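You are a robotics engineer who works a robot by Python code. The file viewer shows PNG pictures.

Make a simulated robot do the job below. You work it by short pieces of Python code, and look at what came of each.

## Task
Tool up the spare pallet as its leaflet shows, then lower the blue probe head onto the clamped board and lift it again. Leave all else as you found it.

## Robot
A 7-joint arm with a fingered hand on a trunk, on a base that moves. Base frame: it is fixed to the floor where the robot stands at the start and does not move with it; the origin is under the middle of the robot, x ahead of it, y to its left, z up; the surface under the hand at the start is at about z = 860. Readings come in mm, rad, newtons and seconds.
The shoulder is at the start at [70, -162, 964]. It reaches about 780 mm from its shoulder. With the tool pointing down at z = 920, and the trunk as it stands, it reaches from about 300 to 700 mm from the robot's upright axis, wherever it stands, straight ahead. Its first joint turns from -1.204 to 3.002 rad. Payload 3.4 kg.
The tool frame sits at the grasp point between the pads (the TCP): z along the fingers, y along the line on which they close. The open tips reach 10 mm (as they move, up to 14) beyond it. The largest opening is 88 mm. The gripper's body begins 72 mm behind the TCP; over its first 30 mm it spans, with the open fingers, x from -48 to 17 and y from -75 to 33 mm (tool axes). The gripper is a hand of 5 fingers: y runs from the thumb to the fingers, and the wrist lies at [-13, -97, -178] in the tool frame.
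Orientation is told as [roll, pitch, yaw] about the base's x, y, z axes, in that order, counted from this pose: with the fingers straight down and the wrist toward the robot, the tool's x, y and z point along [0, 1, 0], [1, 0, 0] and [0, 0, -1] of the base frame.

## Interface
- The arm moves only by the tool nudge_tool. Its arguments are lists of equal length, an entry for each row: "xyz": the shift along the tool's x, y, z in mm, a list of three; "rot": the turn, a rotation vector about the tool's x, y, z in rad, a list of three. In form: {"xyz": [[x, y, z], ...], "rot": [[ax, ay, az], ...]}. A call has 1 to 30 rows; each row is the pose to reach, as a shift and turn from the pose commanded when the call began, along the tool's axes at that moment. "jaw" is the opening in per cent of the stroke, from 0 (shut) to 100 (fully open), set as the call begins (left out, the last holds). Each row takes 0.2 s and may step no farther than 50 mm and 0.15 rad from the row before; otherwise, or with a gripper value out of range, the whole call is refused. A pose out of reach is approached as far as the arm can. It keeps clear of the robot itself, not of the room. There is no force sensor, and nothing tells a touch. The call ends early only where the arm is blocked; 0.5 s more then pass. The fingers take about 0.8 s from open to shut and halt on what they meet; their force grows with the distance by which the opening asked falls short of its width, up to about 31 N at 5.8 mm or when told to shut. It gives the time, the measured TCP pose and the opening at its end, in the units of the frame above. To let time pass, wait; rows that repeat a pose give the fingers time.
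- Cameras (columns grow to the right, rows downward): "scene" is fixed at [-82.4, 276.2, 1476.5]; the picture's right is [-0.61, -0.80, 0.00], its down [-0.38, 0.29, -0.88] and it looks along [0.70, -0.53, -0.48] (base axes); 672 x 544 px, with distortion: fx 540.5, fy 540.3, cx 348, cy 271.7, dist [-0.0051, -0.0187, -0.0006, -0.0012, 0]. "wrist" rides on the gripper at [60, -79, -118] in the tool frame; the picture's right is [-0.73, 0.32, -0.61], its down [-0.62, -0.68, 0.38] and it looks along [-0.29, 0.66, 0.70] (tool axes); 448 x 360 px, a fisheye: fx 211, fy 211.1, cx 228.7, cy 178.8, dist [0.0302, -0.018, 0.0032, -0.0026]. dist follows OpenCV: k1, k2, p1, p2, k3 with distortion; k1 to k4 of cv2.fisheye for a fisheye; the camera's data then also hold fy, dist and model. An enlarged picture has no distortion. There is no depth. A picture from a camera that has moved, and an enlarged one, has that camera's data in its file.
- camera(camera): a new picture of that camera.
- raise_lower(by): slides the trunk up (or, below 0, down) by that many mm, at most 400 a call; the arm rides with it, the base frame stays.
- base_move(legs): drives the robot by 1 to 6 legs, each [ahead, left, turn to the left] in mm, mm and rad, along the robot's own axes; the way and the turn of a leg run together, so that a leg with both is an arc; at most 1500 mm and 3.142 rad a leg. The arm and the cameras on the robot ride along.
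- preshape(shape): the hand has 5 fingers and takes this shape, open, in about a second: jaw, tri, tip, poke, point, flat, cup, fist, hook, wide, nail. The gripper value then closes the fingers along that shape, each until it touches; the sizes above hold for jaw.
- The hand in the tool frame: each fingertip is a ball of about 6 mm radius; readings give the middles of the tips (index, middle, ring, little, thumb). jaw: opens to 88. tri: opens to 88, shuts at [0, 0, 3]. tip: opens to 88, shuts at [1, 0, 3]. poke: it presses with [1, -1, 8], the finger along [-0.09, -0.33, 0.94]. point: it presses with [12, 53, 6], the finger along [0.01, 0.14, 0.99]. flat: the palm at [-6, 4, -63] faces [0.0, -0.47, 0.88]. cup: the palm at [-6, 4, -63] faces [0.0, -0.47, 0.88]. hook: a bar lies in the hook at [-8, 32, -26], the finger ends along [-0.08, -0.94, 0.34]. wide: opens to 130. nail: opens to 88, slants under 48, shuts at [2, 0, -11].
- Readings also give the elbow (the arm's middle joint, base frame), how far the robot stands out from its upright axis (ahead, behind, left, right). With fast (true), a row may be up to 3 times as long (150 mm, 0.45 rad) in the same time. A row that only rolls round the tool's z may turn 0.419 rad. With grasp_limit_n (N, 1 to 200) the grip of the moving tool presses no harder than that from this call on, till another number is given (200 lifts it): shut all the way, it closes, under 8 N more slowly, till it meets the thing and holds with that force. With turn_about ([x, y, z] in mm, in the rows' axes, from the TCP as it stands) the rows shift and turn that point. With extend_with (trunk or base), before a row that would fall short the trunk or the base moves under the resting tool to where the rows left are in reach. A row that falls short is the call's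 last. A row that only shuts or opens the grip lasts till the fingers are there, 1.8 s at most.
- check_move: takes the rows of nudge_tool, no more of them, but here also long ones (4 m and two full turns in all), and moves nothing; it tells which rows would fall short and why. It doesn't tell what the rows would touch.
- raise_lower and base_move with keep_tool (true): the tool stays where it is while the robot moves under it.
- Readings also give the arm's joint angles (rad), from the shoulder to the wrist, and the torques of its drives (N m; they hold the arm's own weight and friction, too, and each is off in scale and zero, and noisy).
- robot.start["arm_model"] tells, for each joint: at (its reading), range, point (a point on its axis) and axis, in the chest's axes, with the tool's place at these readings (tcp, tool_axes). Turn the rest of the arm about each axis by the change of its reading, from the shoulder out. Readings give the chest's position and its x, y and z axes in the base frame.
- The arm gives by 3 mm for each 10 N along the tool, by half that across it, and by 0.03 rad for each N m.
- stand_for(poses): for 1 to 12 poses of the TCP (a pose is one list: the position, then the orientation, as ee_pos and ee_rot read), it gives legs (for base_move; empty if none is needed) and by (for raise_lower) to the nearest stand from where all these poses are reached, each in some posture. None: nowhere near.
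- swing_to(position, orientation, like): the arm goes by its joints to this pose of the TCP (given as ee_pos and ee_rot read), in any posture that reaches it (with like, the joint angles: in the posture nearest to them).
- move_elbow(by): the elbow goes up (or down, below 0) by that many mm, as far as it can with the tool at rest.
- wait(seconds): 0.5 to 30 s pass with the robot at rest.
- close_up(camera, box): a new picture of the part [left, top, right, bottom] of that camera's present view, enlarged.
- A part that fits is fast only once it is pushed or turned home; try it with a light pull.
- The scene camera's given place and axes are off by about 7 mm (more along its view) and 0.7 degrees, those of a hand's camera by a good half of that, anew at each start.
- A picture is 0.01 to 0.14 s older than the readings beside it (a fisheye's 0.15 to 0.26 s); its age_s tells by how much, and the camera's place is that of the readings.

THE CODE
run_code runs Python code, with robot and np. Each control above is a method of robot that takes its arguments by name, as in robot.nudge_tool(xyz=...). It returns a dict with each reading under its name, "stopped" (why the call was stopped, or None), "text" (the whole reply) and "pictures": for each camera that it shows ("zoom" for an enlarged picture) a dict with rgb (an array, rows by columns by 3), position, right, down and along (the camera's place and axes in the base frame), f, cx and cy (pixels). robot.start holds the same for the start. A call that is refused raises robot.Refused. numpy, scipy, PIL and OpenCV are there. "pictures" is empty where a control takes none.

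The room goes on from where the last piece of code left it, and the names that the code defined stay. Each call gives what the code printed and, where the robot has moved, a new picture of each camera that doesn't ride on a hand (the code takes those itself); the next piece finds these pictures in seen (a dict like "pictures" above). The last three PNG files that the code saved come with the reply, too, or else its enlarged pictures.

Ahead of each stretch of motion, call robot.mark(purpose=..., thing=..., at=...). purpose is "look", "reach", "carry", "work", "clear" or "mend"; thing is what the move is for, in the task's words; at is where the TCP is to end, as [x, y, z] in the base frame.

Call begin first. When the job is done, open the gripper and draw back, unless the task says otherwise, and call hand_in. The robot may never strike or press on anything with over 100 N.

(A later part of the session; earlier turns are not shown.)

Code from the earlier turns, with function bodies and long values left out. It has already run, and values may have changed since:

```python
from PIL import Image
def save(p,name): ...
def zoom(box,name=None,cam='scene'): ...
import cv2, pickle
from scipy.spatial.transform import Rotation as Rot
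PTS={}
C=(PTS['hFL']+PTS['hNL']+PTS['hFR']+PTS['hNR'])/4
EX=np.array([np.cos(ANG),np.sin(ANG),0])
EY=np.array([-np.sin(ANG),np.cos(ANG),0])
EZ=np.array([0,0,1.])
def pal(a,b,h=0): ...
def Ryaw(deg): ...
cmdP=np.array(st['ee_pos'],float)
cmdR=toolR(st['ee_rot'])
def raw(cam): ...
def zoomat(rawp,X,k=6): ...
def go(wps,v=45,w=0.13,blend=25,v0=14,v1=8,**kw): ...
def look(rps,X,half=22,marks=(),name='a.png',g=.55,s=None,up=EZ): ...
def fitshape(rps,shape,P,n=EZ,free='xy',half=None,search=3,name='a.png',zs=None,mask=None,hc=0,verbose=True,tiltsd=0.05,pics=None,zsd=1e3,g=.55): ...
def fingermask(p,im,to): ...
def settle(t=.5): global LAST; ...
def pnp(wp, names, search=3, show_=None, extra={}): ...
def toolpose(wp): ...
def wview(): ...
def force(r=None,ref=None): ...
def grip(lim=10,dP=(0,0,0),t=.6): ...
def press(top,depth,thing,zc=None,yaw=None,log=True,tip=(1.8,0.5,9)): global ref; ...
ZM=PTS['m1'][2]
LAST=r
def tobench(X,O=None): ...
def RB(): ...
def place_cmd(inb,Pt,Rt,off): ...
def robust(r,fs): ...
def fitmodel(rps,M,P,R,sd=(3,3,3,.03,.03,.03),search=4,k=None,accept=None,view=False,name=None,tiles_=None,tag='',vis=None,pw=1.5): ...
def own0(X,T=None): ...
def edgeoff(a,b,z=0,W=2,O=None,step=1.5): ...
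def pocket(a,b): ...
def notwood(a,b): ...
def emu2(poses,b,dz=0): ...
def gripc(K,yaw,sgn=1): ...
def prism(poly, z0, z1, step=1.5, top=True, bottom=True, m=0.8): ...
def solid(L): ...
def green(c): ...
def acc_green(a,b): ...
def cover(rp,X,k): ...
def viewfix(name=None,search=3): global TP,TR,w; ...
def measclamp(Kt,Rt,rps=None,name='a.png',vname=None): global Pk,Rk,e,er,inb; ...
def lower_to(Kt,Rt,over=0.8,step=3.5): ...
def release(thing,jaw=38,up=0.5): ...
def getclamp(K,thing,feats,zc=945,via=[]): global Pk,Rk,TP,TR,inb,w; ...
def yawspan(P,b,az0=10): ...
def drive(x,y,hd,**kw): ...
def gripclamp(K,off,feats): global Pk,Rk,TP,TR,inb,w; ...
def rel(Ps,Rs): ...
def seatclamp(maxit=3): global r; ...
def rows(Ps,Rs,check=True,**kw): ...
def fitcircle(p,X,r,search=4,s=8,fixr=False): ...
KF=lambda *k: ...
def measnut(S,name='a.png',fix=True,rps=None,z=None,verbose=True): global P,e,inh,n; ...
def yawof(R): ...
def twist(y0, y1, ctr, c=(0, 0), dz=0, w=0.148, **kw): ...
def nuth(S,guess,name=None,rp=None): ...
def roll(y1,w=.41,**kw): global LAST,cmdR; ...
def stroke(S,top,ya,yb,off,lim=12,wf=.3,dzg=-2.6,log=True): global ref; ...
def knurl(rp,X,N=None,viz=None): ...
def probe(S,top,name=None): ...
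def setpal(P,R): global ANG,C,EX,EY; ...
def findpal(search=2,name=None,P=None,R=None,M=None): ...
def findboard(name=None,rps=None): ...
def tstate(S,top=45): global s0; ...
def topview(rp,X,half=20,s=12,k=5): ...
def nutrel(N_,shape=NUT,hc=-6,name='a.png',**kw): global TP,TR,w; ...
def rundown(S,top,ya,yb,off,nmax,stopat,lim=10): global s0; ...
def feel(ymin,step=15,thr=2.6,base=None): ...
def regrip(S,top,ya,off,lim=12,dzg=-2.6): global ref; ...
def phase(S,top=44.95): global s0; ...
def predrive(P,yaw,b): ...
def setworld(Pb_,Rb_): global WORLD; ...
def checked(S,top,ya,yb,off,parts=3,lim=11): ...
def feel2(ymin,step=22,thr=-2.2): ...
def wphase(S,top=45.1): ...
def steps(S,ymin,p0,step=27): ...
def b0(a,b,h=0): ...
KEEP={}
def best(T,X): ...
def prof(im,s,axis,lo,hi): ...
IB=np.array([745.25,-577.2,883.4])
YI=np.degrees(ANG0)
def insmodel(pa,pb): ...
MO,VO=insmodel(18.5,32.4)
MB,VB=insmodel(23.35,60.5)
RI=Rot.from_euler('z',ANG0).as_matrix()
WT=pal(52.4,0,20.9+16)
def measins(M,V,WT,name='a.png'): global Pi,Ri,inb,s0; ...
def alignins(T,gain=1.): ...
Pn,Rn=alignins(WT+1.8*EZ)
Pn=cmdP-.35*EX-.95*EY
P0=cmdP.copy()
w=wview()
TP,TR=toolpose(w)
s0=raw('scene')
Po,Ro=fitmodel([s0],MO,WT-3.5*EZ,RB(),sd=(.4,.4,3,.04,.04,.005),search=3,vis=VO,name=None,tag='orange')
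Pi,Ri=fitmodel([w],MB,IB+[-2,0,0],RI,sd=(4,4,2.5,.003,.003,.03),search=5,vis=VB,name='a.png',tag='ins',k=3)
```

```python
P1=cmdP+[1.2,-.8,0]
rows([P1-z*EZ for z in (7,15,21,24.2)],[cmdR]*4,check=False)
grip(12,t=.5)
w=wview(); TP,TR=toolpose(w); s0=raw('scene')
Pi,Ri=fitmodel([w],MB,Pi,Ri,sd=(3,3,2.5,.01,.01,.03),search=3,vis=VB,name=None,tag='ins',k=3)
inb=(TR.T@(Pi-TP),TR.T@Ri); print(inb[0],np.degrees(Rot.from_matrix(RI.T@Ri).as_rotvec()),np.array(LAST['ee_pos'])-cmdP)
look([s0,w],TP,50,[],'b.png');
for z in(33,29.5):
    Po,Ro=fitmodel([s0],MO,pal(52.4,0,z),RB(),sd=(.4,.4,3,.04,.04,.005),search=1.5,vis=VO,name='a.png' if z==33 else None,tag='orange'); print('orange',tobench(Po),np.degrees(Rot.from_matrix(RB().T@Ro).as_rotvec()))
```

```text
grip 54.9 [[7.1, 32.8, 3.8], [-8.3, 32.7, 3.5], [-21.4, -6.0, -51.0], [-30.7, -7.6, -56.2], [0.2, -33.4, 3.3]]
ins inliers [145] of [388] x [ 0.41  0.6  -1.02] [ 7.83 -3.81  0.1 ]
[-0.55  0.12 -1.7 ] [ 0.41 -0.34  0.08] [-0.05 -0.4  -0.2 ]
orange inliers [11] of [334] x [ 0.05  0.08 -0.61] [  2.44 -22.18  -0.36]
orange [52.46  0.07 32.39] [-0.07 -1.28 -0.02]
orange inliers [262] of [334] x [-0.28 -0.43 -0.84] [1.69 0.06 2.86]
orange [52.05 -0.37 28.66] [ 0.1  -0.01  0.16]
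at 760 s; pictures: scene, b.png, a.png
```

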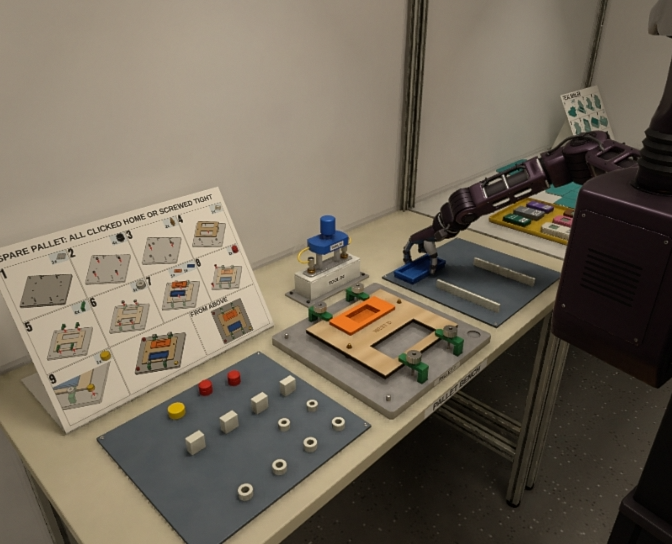

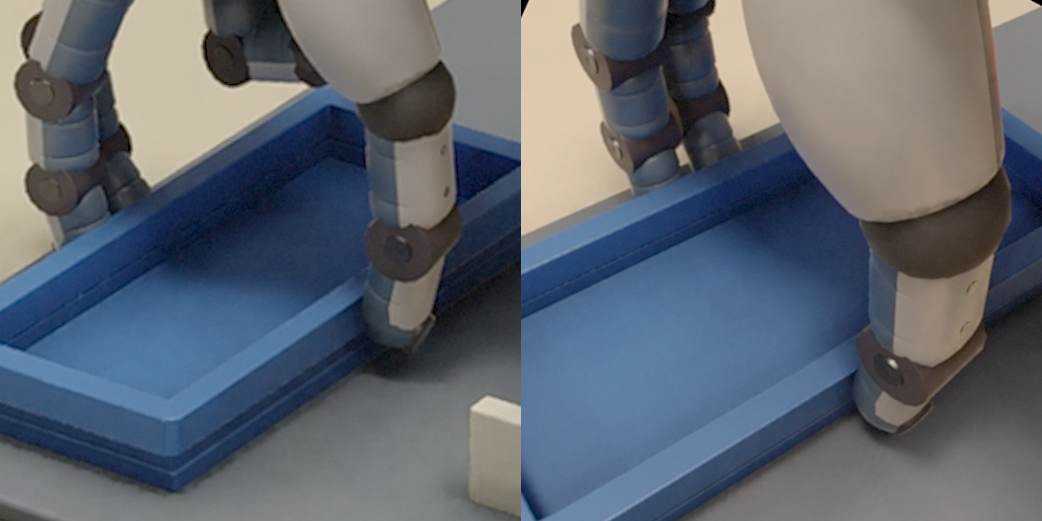

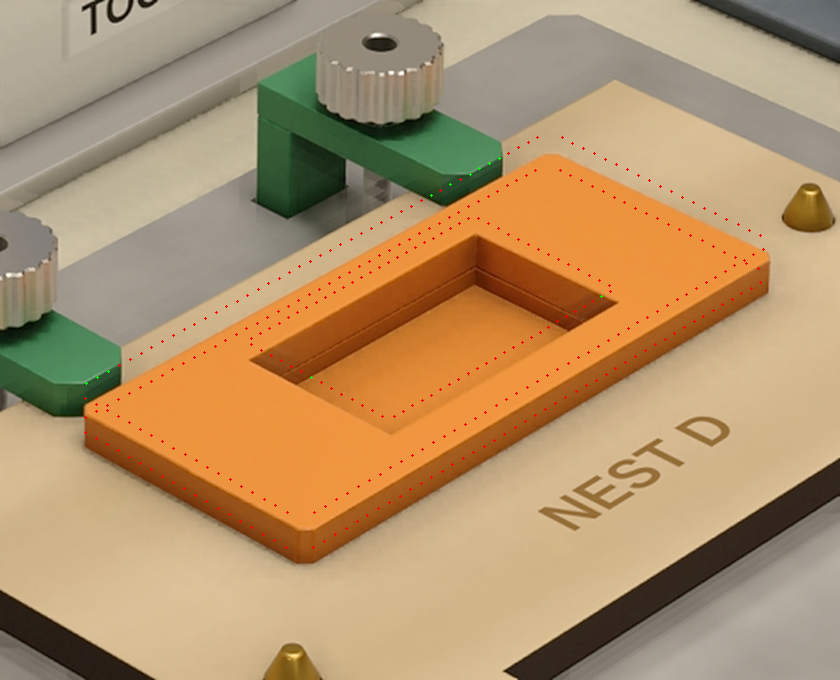

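```python
WT=pal(-52.4,0,20.9+16)
Pt=WT+4*EZ; Rn=Ryaw(yawof(RB()@inb[1].T)); Pn=Pt-Rn@inb[0]+[-.6,2.2,-.6]
robot.mark(purpose='carry',thing='blue insert',at=(Pn-7*EZ).tolist())
P0=cmdP.copy()
go([([P0[0],P0[1],948],None),([Pn[0],Pn[1],958],Rn),(Pn,Rn)],blend=30,v0=10,v=42); settle()
measins(MB,VB,WT)
```

```text
t 763.2 pos [530.1, -324.2, 915.7] rot [0.002, 0.0, 0.166] w 54.9 stopped None
view inliers [392] of [801] x [ 2.03 -0.27 -0.73] [ 1.19 -1.01  1.88]
ins inliers [227, 161] of [388, 388] x [ 0.28  0.07 -0.4 ] [-21.46   0.2    1.01]
in hand [-0.53  0.41 -1.3 ] top [ 0.81 -1.56  4.05] bottom [ 0.85 -1.72  4.05] rot [-0.57 -0.13  0.21] TP-cmd [ 1.37 -3.67  1.05] 54.9
at 764 s; pictures: scene, a.png
```

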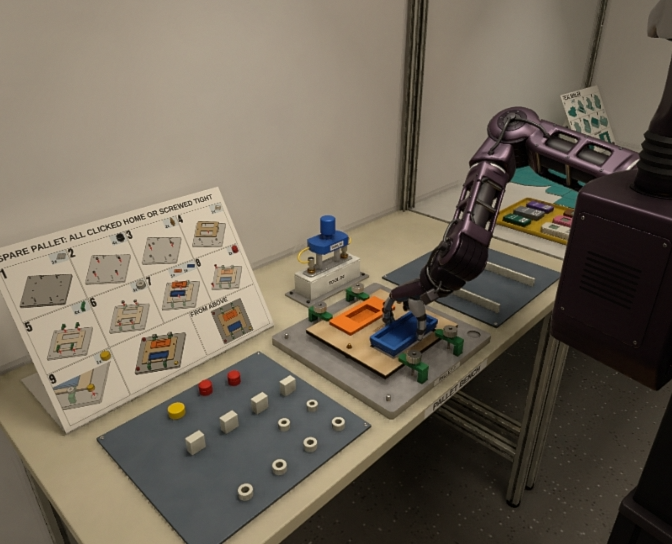

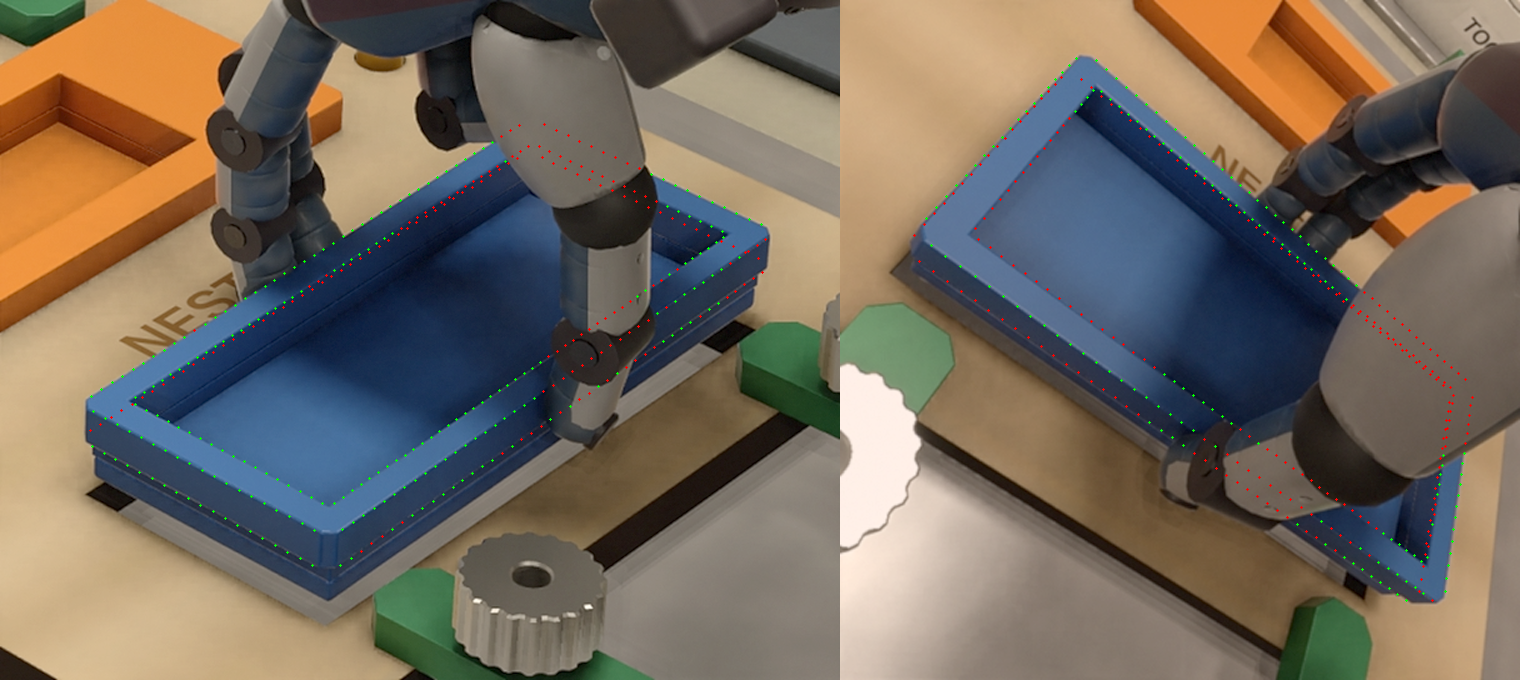

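```python
Pn,Rn=alignins(WT+1.5*EZ); print(Pn-cmdP)
rows([Pn+1*EZ,Pn],[Rn]*2,check=False); settle(); measins(MB,VB,WT)
```

```text
[-1.06  1.42 -2.54]
view inliers [415] of [799] x [ 0.83 -1.22 -0.26] [ 0.22 -0.45 -0.52]
ins inliers [223, 147] of [388, 388] x [-0.01  0.02  0.11] [-0.22  1.15  0.91]
in hand [-0.51  0.4  -1.41] top [-0.26 -0.45  1.38] bottom [-0.25 -0.39  1.38] rot [ 0.19 -0.02 -0.24] TP-cmd [ 1.2  -4.16  0.81] 54.9
at 765 s; pictures: scene, a.png
```

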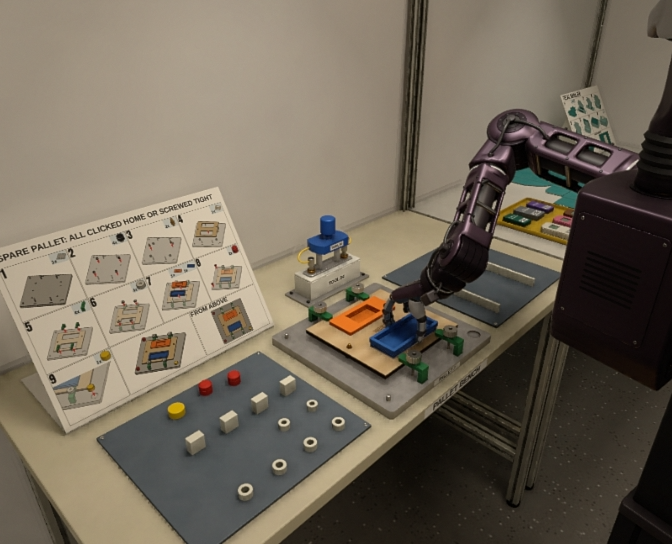

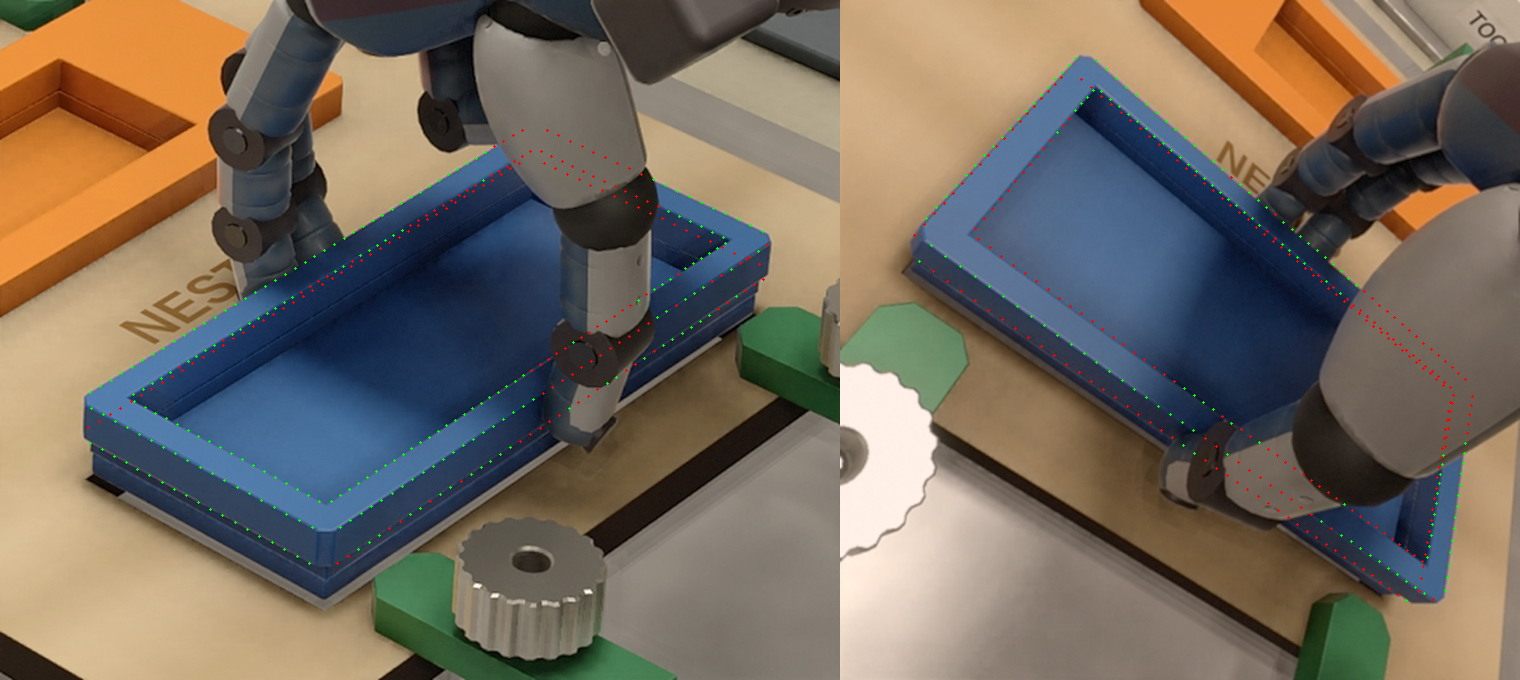

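```python
Pn=cmdP+.3*EX+.4*EY; Rn=Rot.from_euler('z',.15,degrees=True).as_matrix()@cmdR
rows([Pn-z*EZ for z in(.5,2,3.5,5.0)],[Rn]*4,check=False); settle(); measins(MB,VB,WT)
```

```text
view inliers [389] of [796] x [ 0.21 -0.09 -0.8 ] [-0.09 -0.59  1.29]
ins inliers [208, 132] of [388, 388] x [-0.01  0.03 -0.15] [-25.84  -6.08  -2.04]
in hand [-0.49  0.4  -1.26] top [ 0.46  0.45 -3.51] bottom [ 0.49  0.09 -3.5 ] rot [-1.28 -0.08  0.14] TP-cmd [ 1.54 -3.64  1.08] 52.0
at 766 s; pictures: scene, a.png
```

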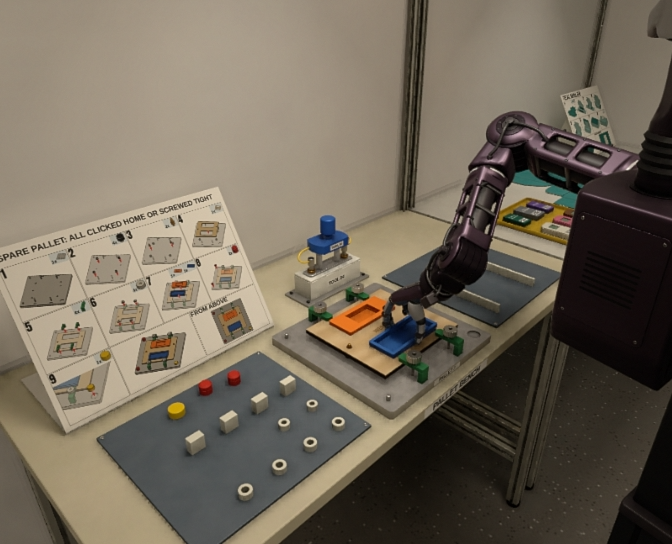

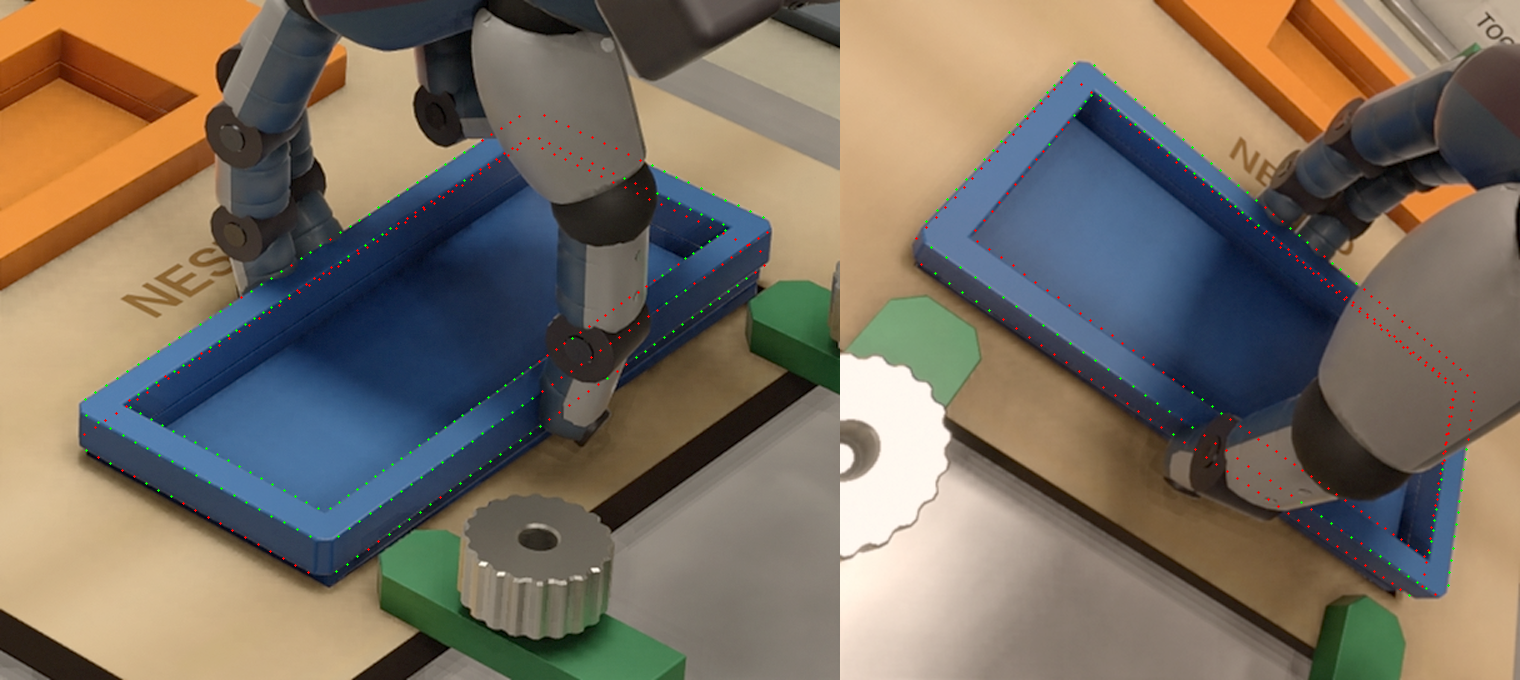

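```python
release('blue insert',jaw=80,up=1.0)
P0=cmdP.copy(); rows([P0+8*EZ,P0+22*EZ,P0+34*EZ],[Ryaw(YI)]*3,check=False)
LAST=robot.preshape(shape='poke'); settle(); print(LAST['fingertips'],np.array(LAST['ee_pos'])-cmdP)
s0=raw('scene'); viewfix(search=4); print(TP-cmdP)
def seat(M,V,a,name=None,rps=None):
    Po,Ro=fitmodel(rps or [s0,w],M,pal(a,0,29.3),RB(),sd=(.6,.6,3,.04,.04,.01),search=2,vis=V,name=name,tag='insert',k=3); print('  ->',tobench(Po),np.degrees(Rot.from_matrix(RB().T@Ro).as_rotvec())); return Po,Ro
seat(MB,VB,-52.4,'a.png'); seat(MO,VO,52.4,'b.png');
```

```text
[[2.2, 0.8, 1.8], [-8.2, -3.1, -39.9], [-21.8, -6.1, -47.1], [-32.3, -6.4, -51.1], [4.9, -2.0, -35.3]] [-0.56 -1.7  -0.22]
view inliers [413] of [813] x [ 0.74 -1.12  0.62] [ 0.16  0.64 -0.28]
[ 0.11 -2.64  0.28]
insert inliers [300, 188] of [388, 388] x [ 0.22  0.29 -0.72] [ 1.59 -0.21  3.24]
  -> [-52.13   0.25  28.58] [ 0.09 -0.03  0.19]
insert inliers [263, 142] of [334, 334] x [ 0.07 -0.69 -0.95] [ 1.16 -0.07  2.58]
  -> [52.36 -0.7  28.35] [ 0.07 -0.01  0.15]
at 770 s; pictures: scene, a.png, b.png
```

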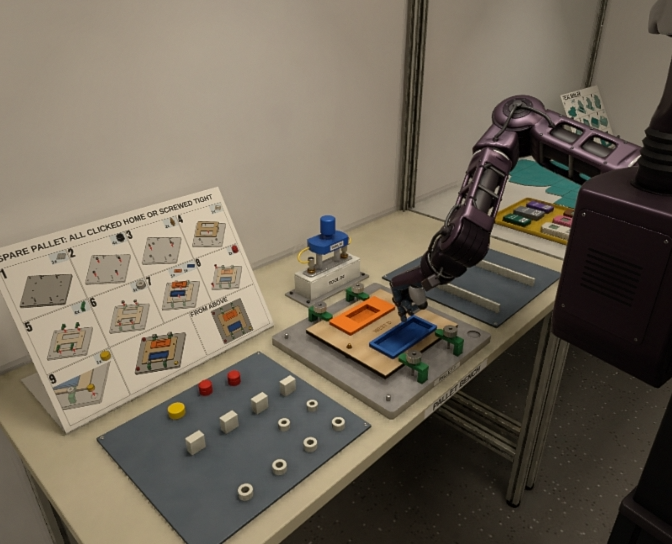

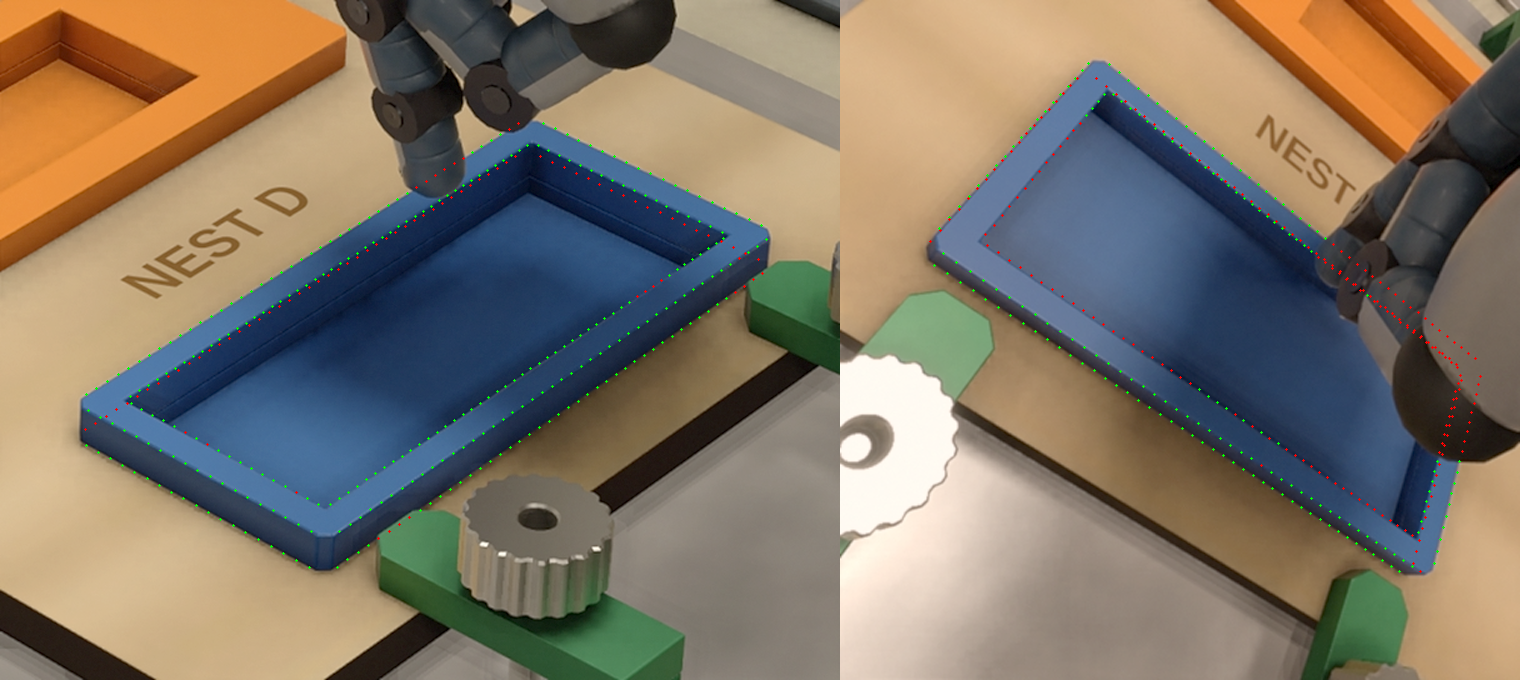

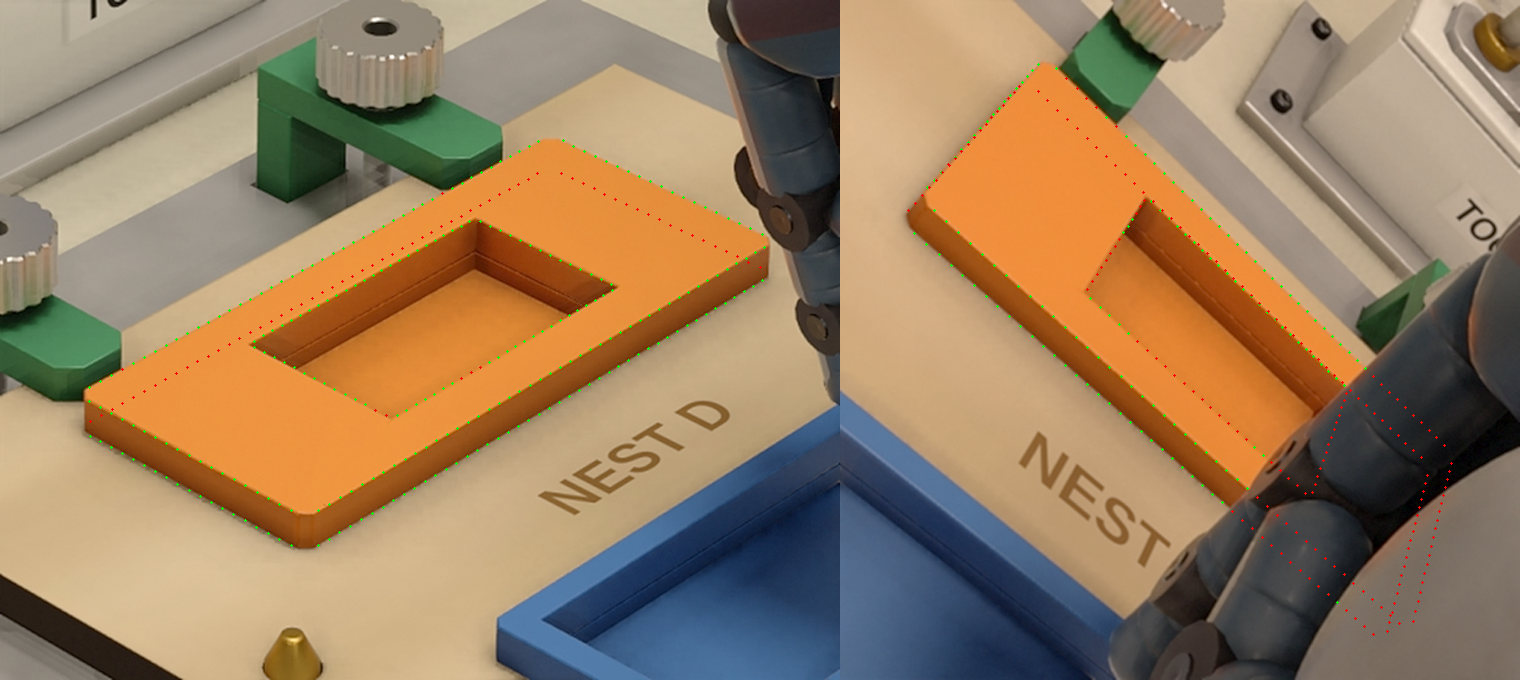

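```python
KEEP['probe3']=[zoomat(w,b0(227,-70,90),3),zoomat(w,b0(227,-78,135),6),zoomat(w,b0(227,-25,60),6)]
OFF=np.array([-.4,2.9,-.5]); ref=LAST
r=press(pal(-52.4,0,16),15,'blue insert',yaw=YI); print(force(ref=ref))
r=press(pal(52.4,0,16),15,'orange insert',zc=C[2]+58,yaw=YI); print(force(ref=ref))
robot.mark(purpose='clear',thing='orange insert',at=pal(40,30,90).tolist())
P0=cmdP.copy(); go([(P0+45*EZ,None),(pal(35,45,100),25)],blend=20); settle()
s0=raw('scene'); findpal(2); viewfix(search=4)
seat(MB,VB,-52.4,'a.png',[s0]); seat(MO,VO,52.4,'b.png',[s0]); findboard()
Image.fromarray(cv2.resize(w['rgb'],None,fx=2.5,fy=2.5,interpolation=cv2.INTER_CUBIC)).save('c.png')
```

```text
blue insert t 772.2 off [ 3.1  -1.96 13.25] [3.0, -3.4, 0.7] [-2.27, -2.63, -3.29, 2.89, 2.76, 3.05, -0.32]
[ -8.51   2.35 -32.35]
orange insert t 774.9 off [ 5.69 -1.54 14.55] [2.7, -3.6, 0.8] [-2.99, -1.68, -4.32, 2.85, 3.22, 0.88, -0.38]
[ -9.05   0.44 -26.09]
t 776.3 pos [609.4, -268.7, 976.7] rot [0.001, -0.001, 0.44] w 0.0 stopped None
pallet inliers [340] of [434] x [-0.01 -0.    0.  ] [ 0. -0.  0.]
pallet moved 0.01 mm 0.00 deg; from start a -6.5 b 6.2 turn -0.23
view inliers [222] of [549] x [ 1.19 -1.52  0.45] [ 0.79 -0.38  2.06]
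insert inliers [310] of [388] x [ 0.33  0.18 -0.88] [ 1.26 -0.72  3.56]
  -> [-52.05   0.13  28.42] [ 0.06 -0.05  0.2 ]
insert inliers [259] of [334] x [-0.19 -0.35 -0.71] [ 0.9  -0.17  2.8 ]
  -> [52.15 -0.32 28.59] [ 0.05 -0.02  0.16]
board inliers [205] of [442] x [ 0.01  0.03 -0.27] [-1.35  0.64 -0.03]
board [ 0.02  0.03 20.73] [-0.07  0.05 -0.  ] over buttons FL FR NL NR [20.56, 20.78, 20.69, 20.9]
at 777 s; pictures: scene, a.png, b.png, c.png
```

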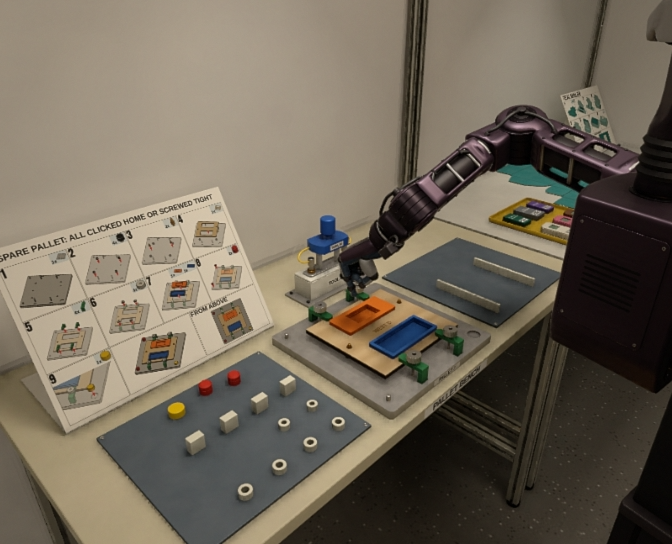

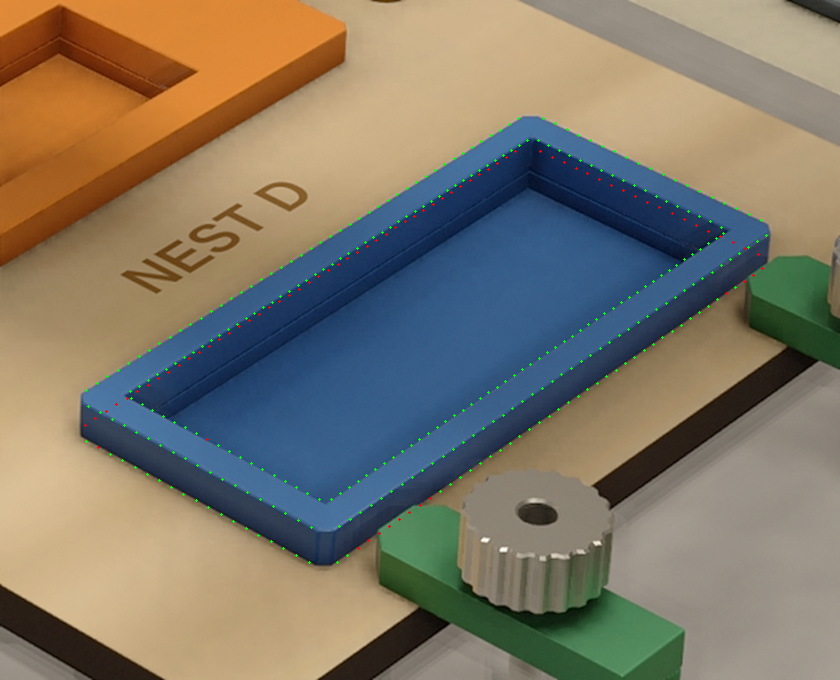

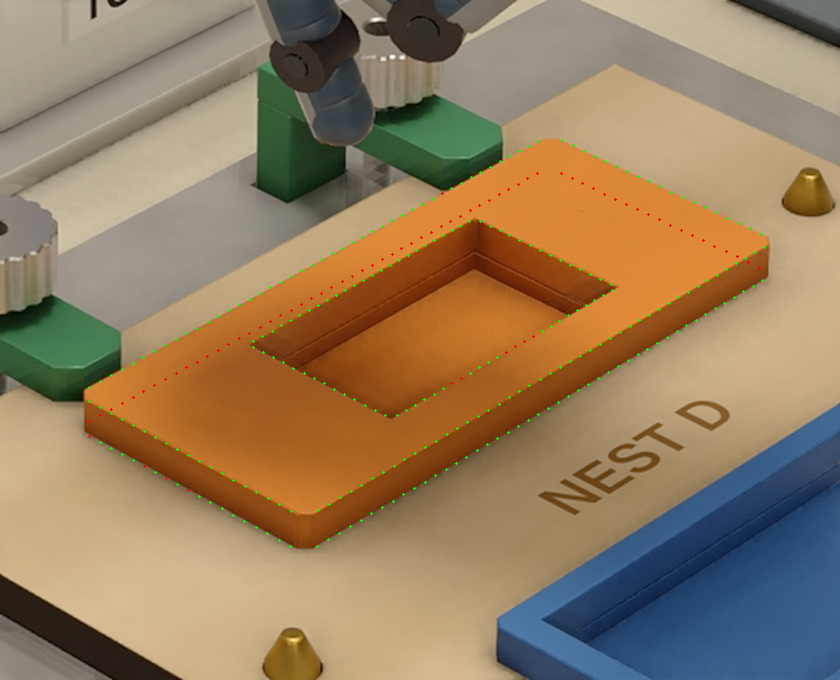

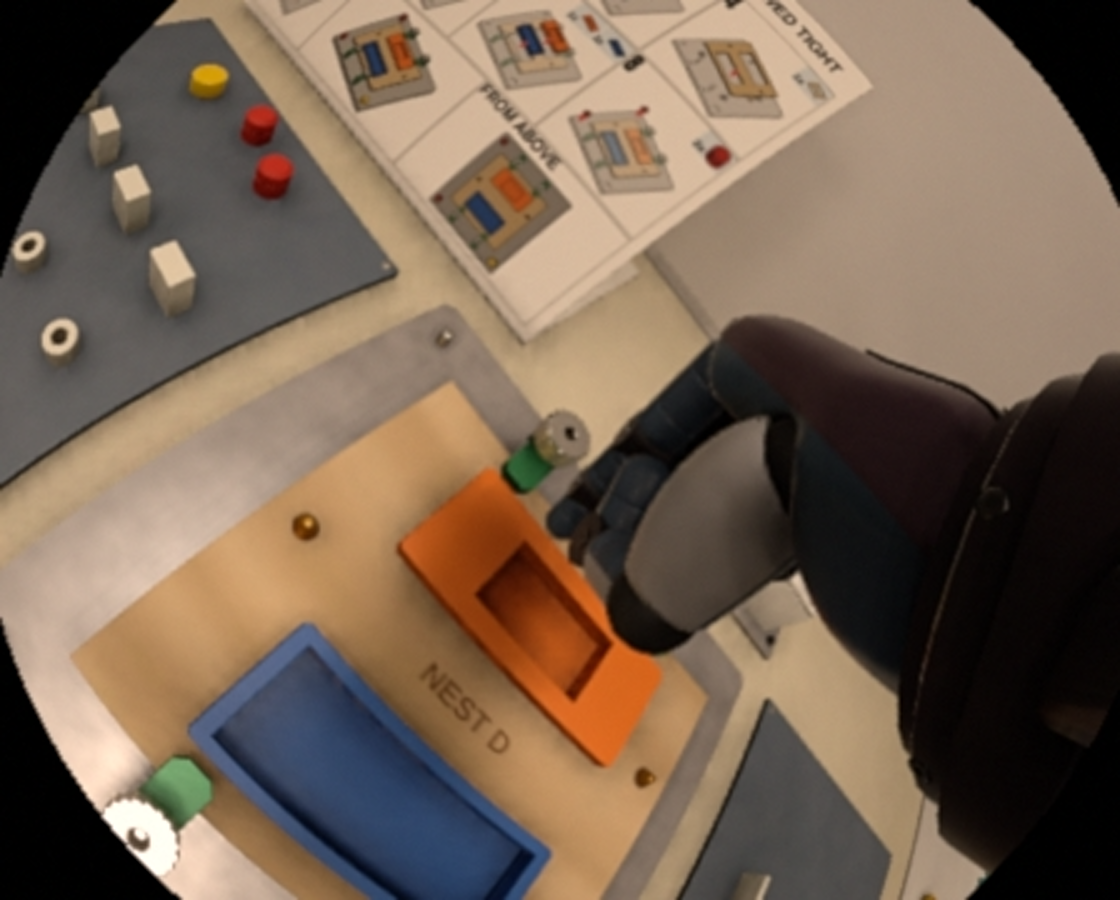

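```python
ims=[look([s0,w],PTS[k]-6*EZ,22,[],None,s=9) for k in('r1','r2','y')]
Image.fromarray(np.hstack([np.vstack([a[:,:a.shape[1]//2],a[:,a.shape[1]//2:]]) for a in ims])).save('a.png')
za=zoomat(w,np.array([795,-120,945.]),4)
z8=zoom([200,240,250,296]); z9=zoom([46,346,118,416])
save(z8,'b.png'); save(z9,'c.png')
```

```text
at 777 s; pictures: a.png, b.png, c.png
```

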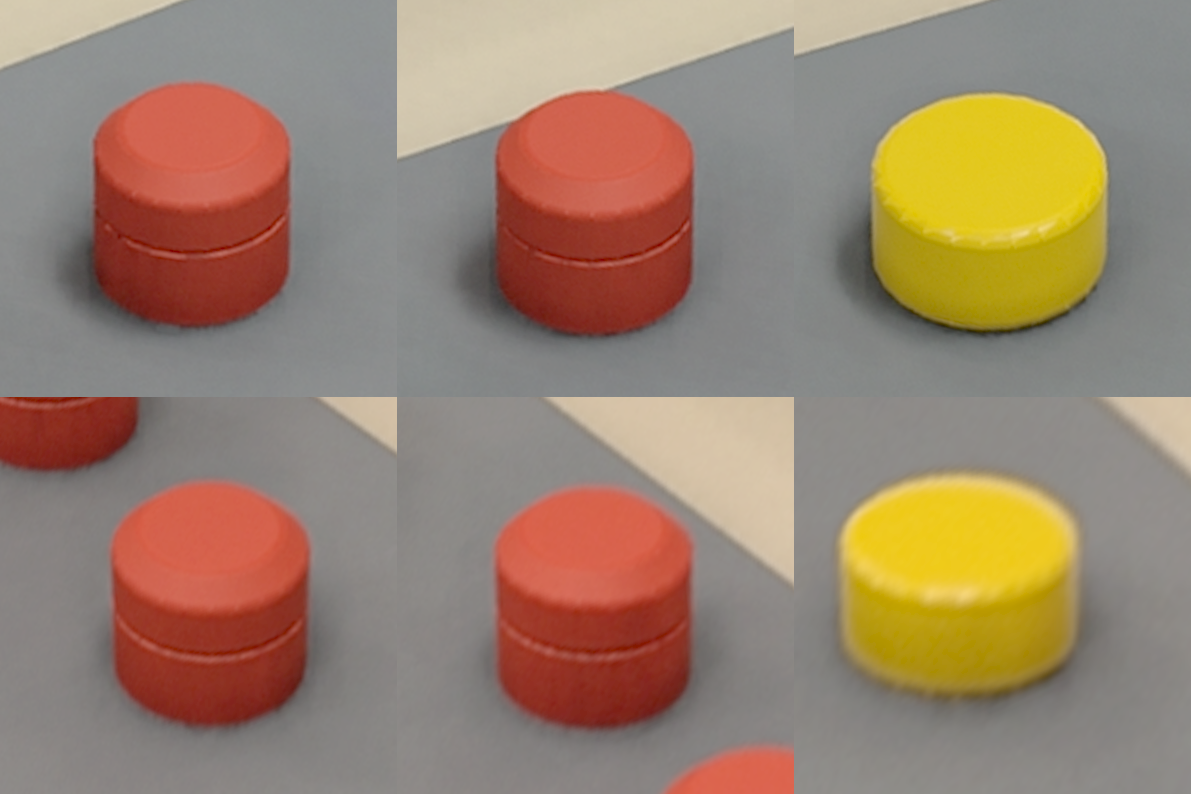

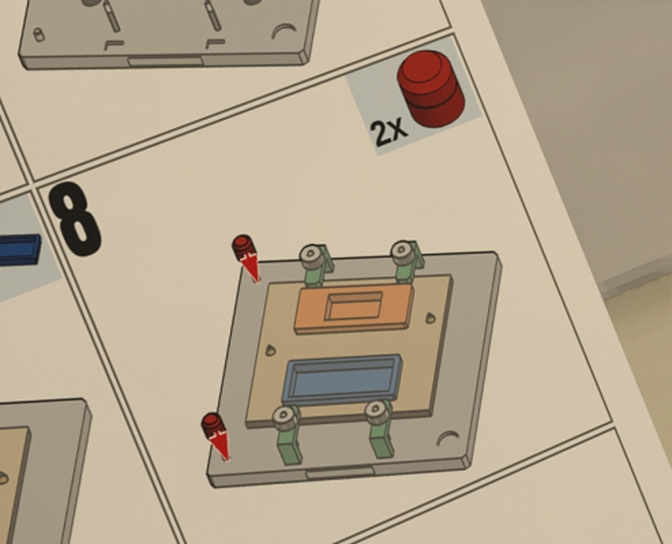

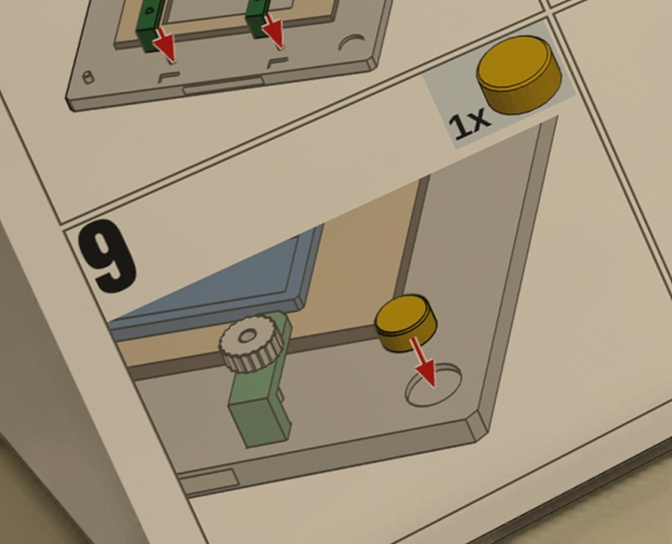

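```python
CAP=[('front',10.75,0),('side',10.85,1,15),('front',10.85,10),('front',10.8,15.8),('back',7.6,19)]
TAG=[('front',12.6,0.1),('side',13,1.5,10.5),('back',12.3,12)]
ims=[]
for k,sh,hc in(('r1',CAP,9),('r2',CAP,9),('y',TAG,6)):
    P,n=fitshape([s0,w],sh,np.r_[PTS[k][:2],ZM],EZ,free='xyz',hc=hc,search=4,name=None,g=.7); print(k,P,fitshape.q); ims.append(np.vstack([cv2.resize(a,(440,440)) for a in fitshape.ims]))
    P,n=fitshape([s0],sh,np.r_[P[:2],ZM],EZ,free='xy',hc=hc,search=2,name=None,g=.7); print('   scene only',P,fitshape.q); PTS[k+'b']=P
Image.fromarray(np.hstack(ims)).save('a.png')
pegF=pal(128,135.2);pegN=pal(-128,135.2);REC=pal(-126.2,-130.15);KN=b0(227,-78,140)
for b in [(58,-106,-11.5),(80,-110,-8),(100,-130,-5),(90,-120,0),(100,-160,0),(110,-170,5),(90,-150,0)]:
    print(b,'r1',yawspan(PTS['r1b']+12*EZ,b,50),'r2',yawspan(PTS['r2b']+12*EZ,b,50),'y',yawspan(PTS['yb']+10*EZ,b,50),'pegF',yawspan(pegF+2*EZ,b,45),'pegN',yawspan(pegN+2*EZ,b,45),'rec',yawspan(REC+0*EZ,b,20))
```

```text
r1 [635.82 -24.85 867.  ] [0.58, 0.7]
   scene only [635.32 -24.65 867.39] [0.57]
r2 [641.29  25.4  867.09] [0.56, 0.59]
   scene only [640.93  25.54 867.39] [0.56]
y [618.03  85.81 868.5 ] [0.52, 0.54]
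   scene only [617.75  85.86 867.39] [0.6]
(58, -106, -11.5) r1 [-30, 80] r2 [0, 60] y [None, None] pegF [-55, 55] pegN [-65, 225] rec [-140, 120]
(80, -110, -8) r1 [-40, 90] r2 [-20, 80] y [10, 70] pegF [-65, 75] pegN [-45, 225] rec [-140, 140]
(100, -130, -5) r1 [-40, 110] r2 [-20, 90] y [10, 80] pegF [-75, 95] pegN [-35, 225] rec [-120, 200]
(90, -120, 0) r1 [-60, 110] r2 [-40, 100] y [-10, 100] pegF [-85, 95] pegN [-5, 225] rec [-80, 170]
(100, -160, 0) r1 [-40, 110] r2 [-20, 90] y [10, 80] pegF [-75, 105] pegN [-25, 225] rec [-60, 200]
(110, -170, 5) r1 [-50, 120] r2 [-30, 110] y [-10, 100] pegF [-85, 115] pegN [None, None] rec [-40, 200]
(90, -150, 0) r1 [-50, 110] r2 [-20, 90] y [0, 80] pegF [-75, 95] pegN [-25, 225] rec [-70, 200]
at 777 s; pictures: scene, a.png
```

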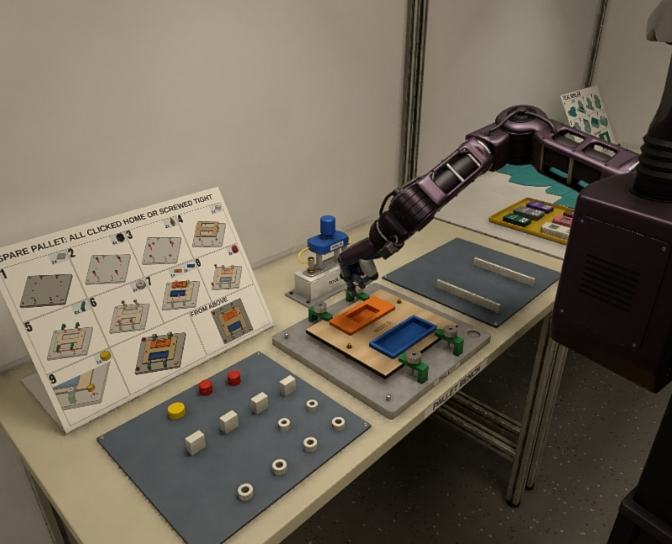

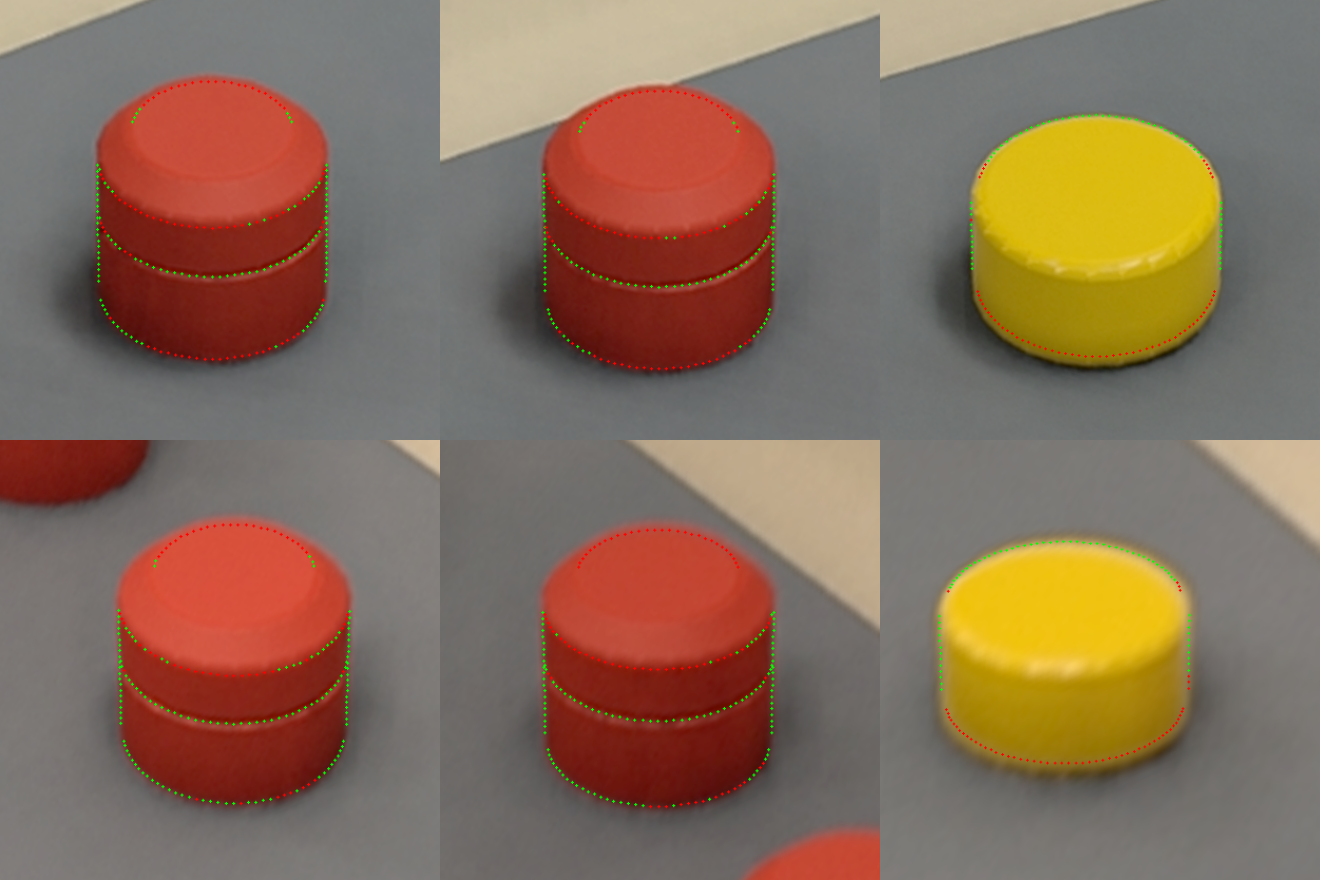

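```python
CAP=[('front',10.8,0),('side',10.85,1,15),('front',10.85,10),('front',10.8,16.3),('back',7.8,19.5)]
TAG=[('front',12.6,0.1),('side',13,1.5,11.5),('back',12.3,13.1)]
for k,sh,hc in(('r1b',CAP,9),('r2b',CAP,9),('yb',TAG,6)):
    P,n=fitshape([s0],sh,PTS[k],EZ,free='xy',hc=hc,search=2,name=None,g=.7); print(k,P,fitshape.q); PTS[k]=P
B=PTS['r1b']; robot.mark(purpose='reach',thing='red cap',at=(B+13.5*EZ).tolist())
LAST=robot.preshape(shape='tri')
K=(90,-135,0); drive(*K)
go([(B+[-10,0,60],42),(B+36*EZ+[0,1,-.5],45)],blend=15,jaw=42); settle()
s0=raw('scene'); w=wview(); TP,TR=toolpose(w); print(TP-cmdP)
pnp(w,['kb1','kb2','kb3','kb4','kp1','kp2']); TP,TR=toolpose(w)
P,n=fitshape([w],CAP,B,EZ,free='xy',hc=9,search=4,mask=fingermask,name='a.png',g=.7); print(P-B,fitshape.q,'part-TP',P-TP,TP-cmdP,np.array(LAST['ee_pos'])-cmdP)
Image.fromarray(cv2.resize(w['rgb'],None,fx=2,fy=2,interpolation=cv2.INTER_CUBIC)).save('c.png')
```

```text
r1b [635.38 -24.62 867.39] [0.77]
r2b [640.94  25.51 867.39] [0.77]
yb [617.82  85.82 867.39] [0.88]
t 780.1 pos [561.1, -9.6, 975.9] rot [0.002, -0.002, 0.437] w 87.1 stopped None
[87.8, -133.6, 0.001]
t 781.6 pos [635.6, -23.0, 901.0] rot [0.004, 0.0, 0.788] w 35.2 stopped None
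[-0.44  1.22  0.02]
pnp ['kp2'] [-0.53 -0.64  0.13] [-0.51  0.48  0.16] rms 0.02
[-0.12 -0.04  0.  ] [0.55] part-TP [  0.91  -1.58 -35.6 ] [-1.03  0.54  0.1 ] [ 0.22  0.92 -1.79]
at 782 s; pictures: scene, a.png, c.png
```

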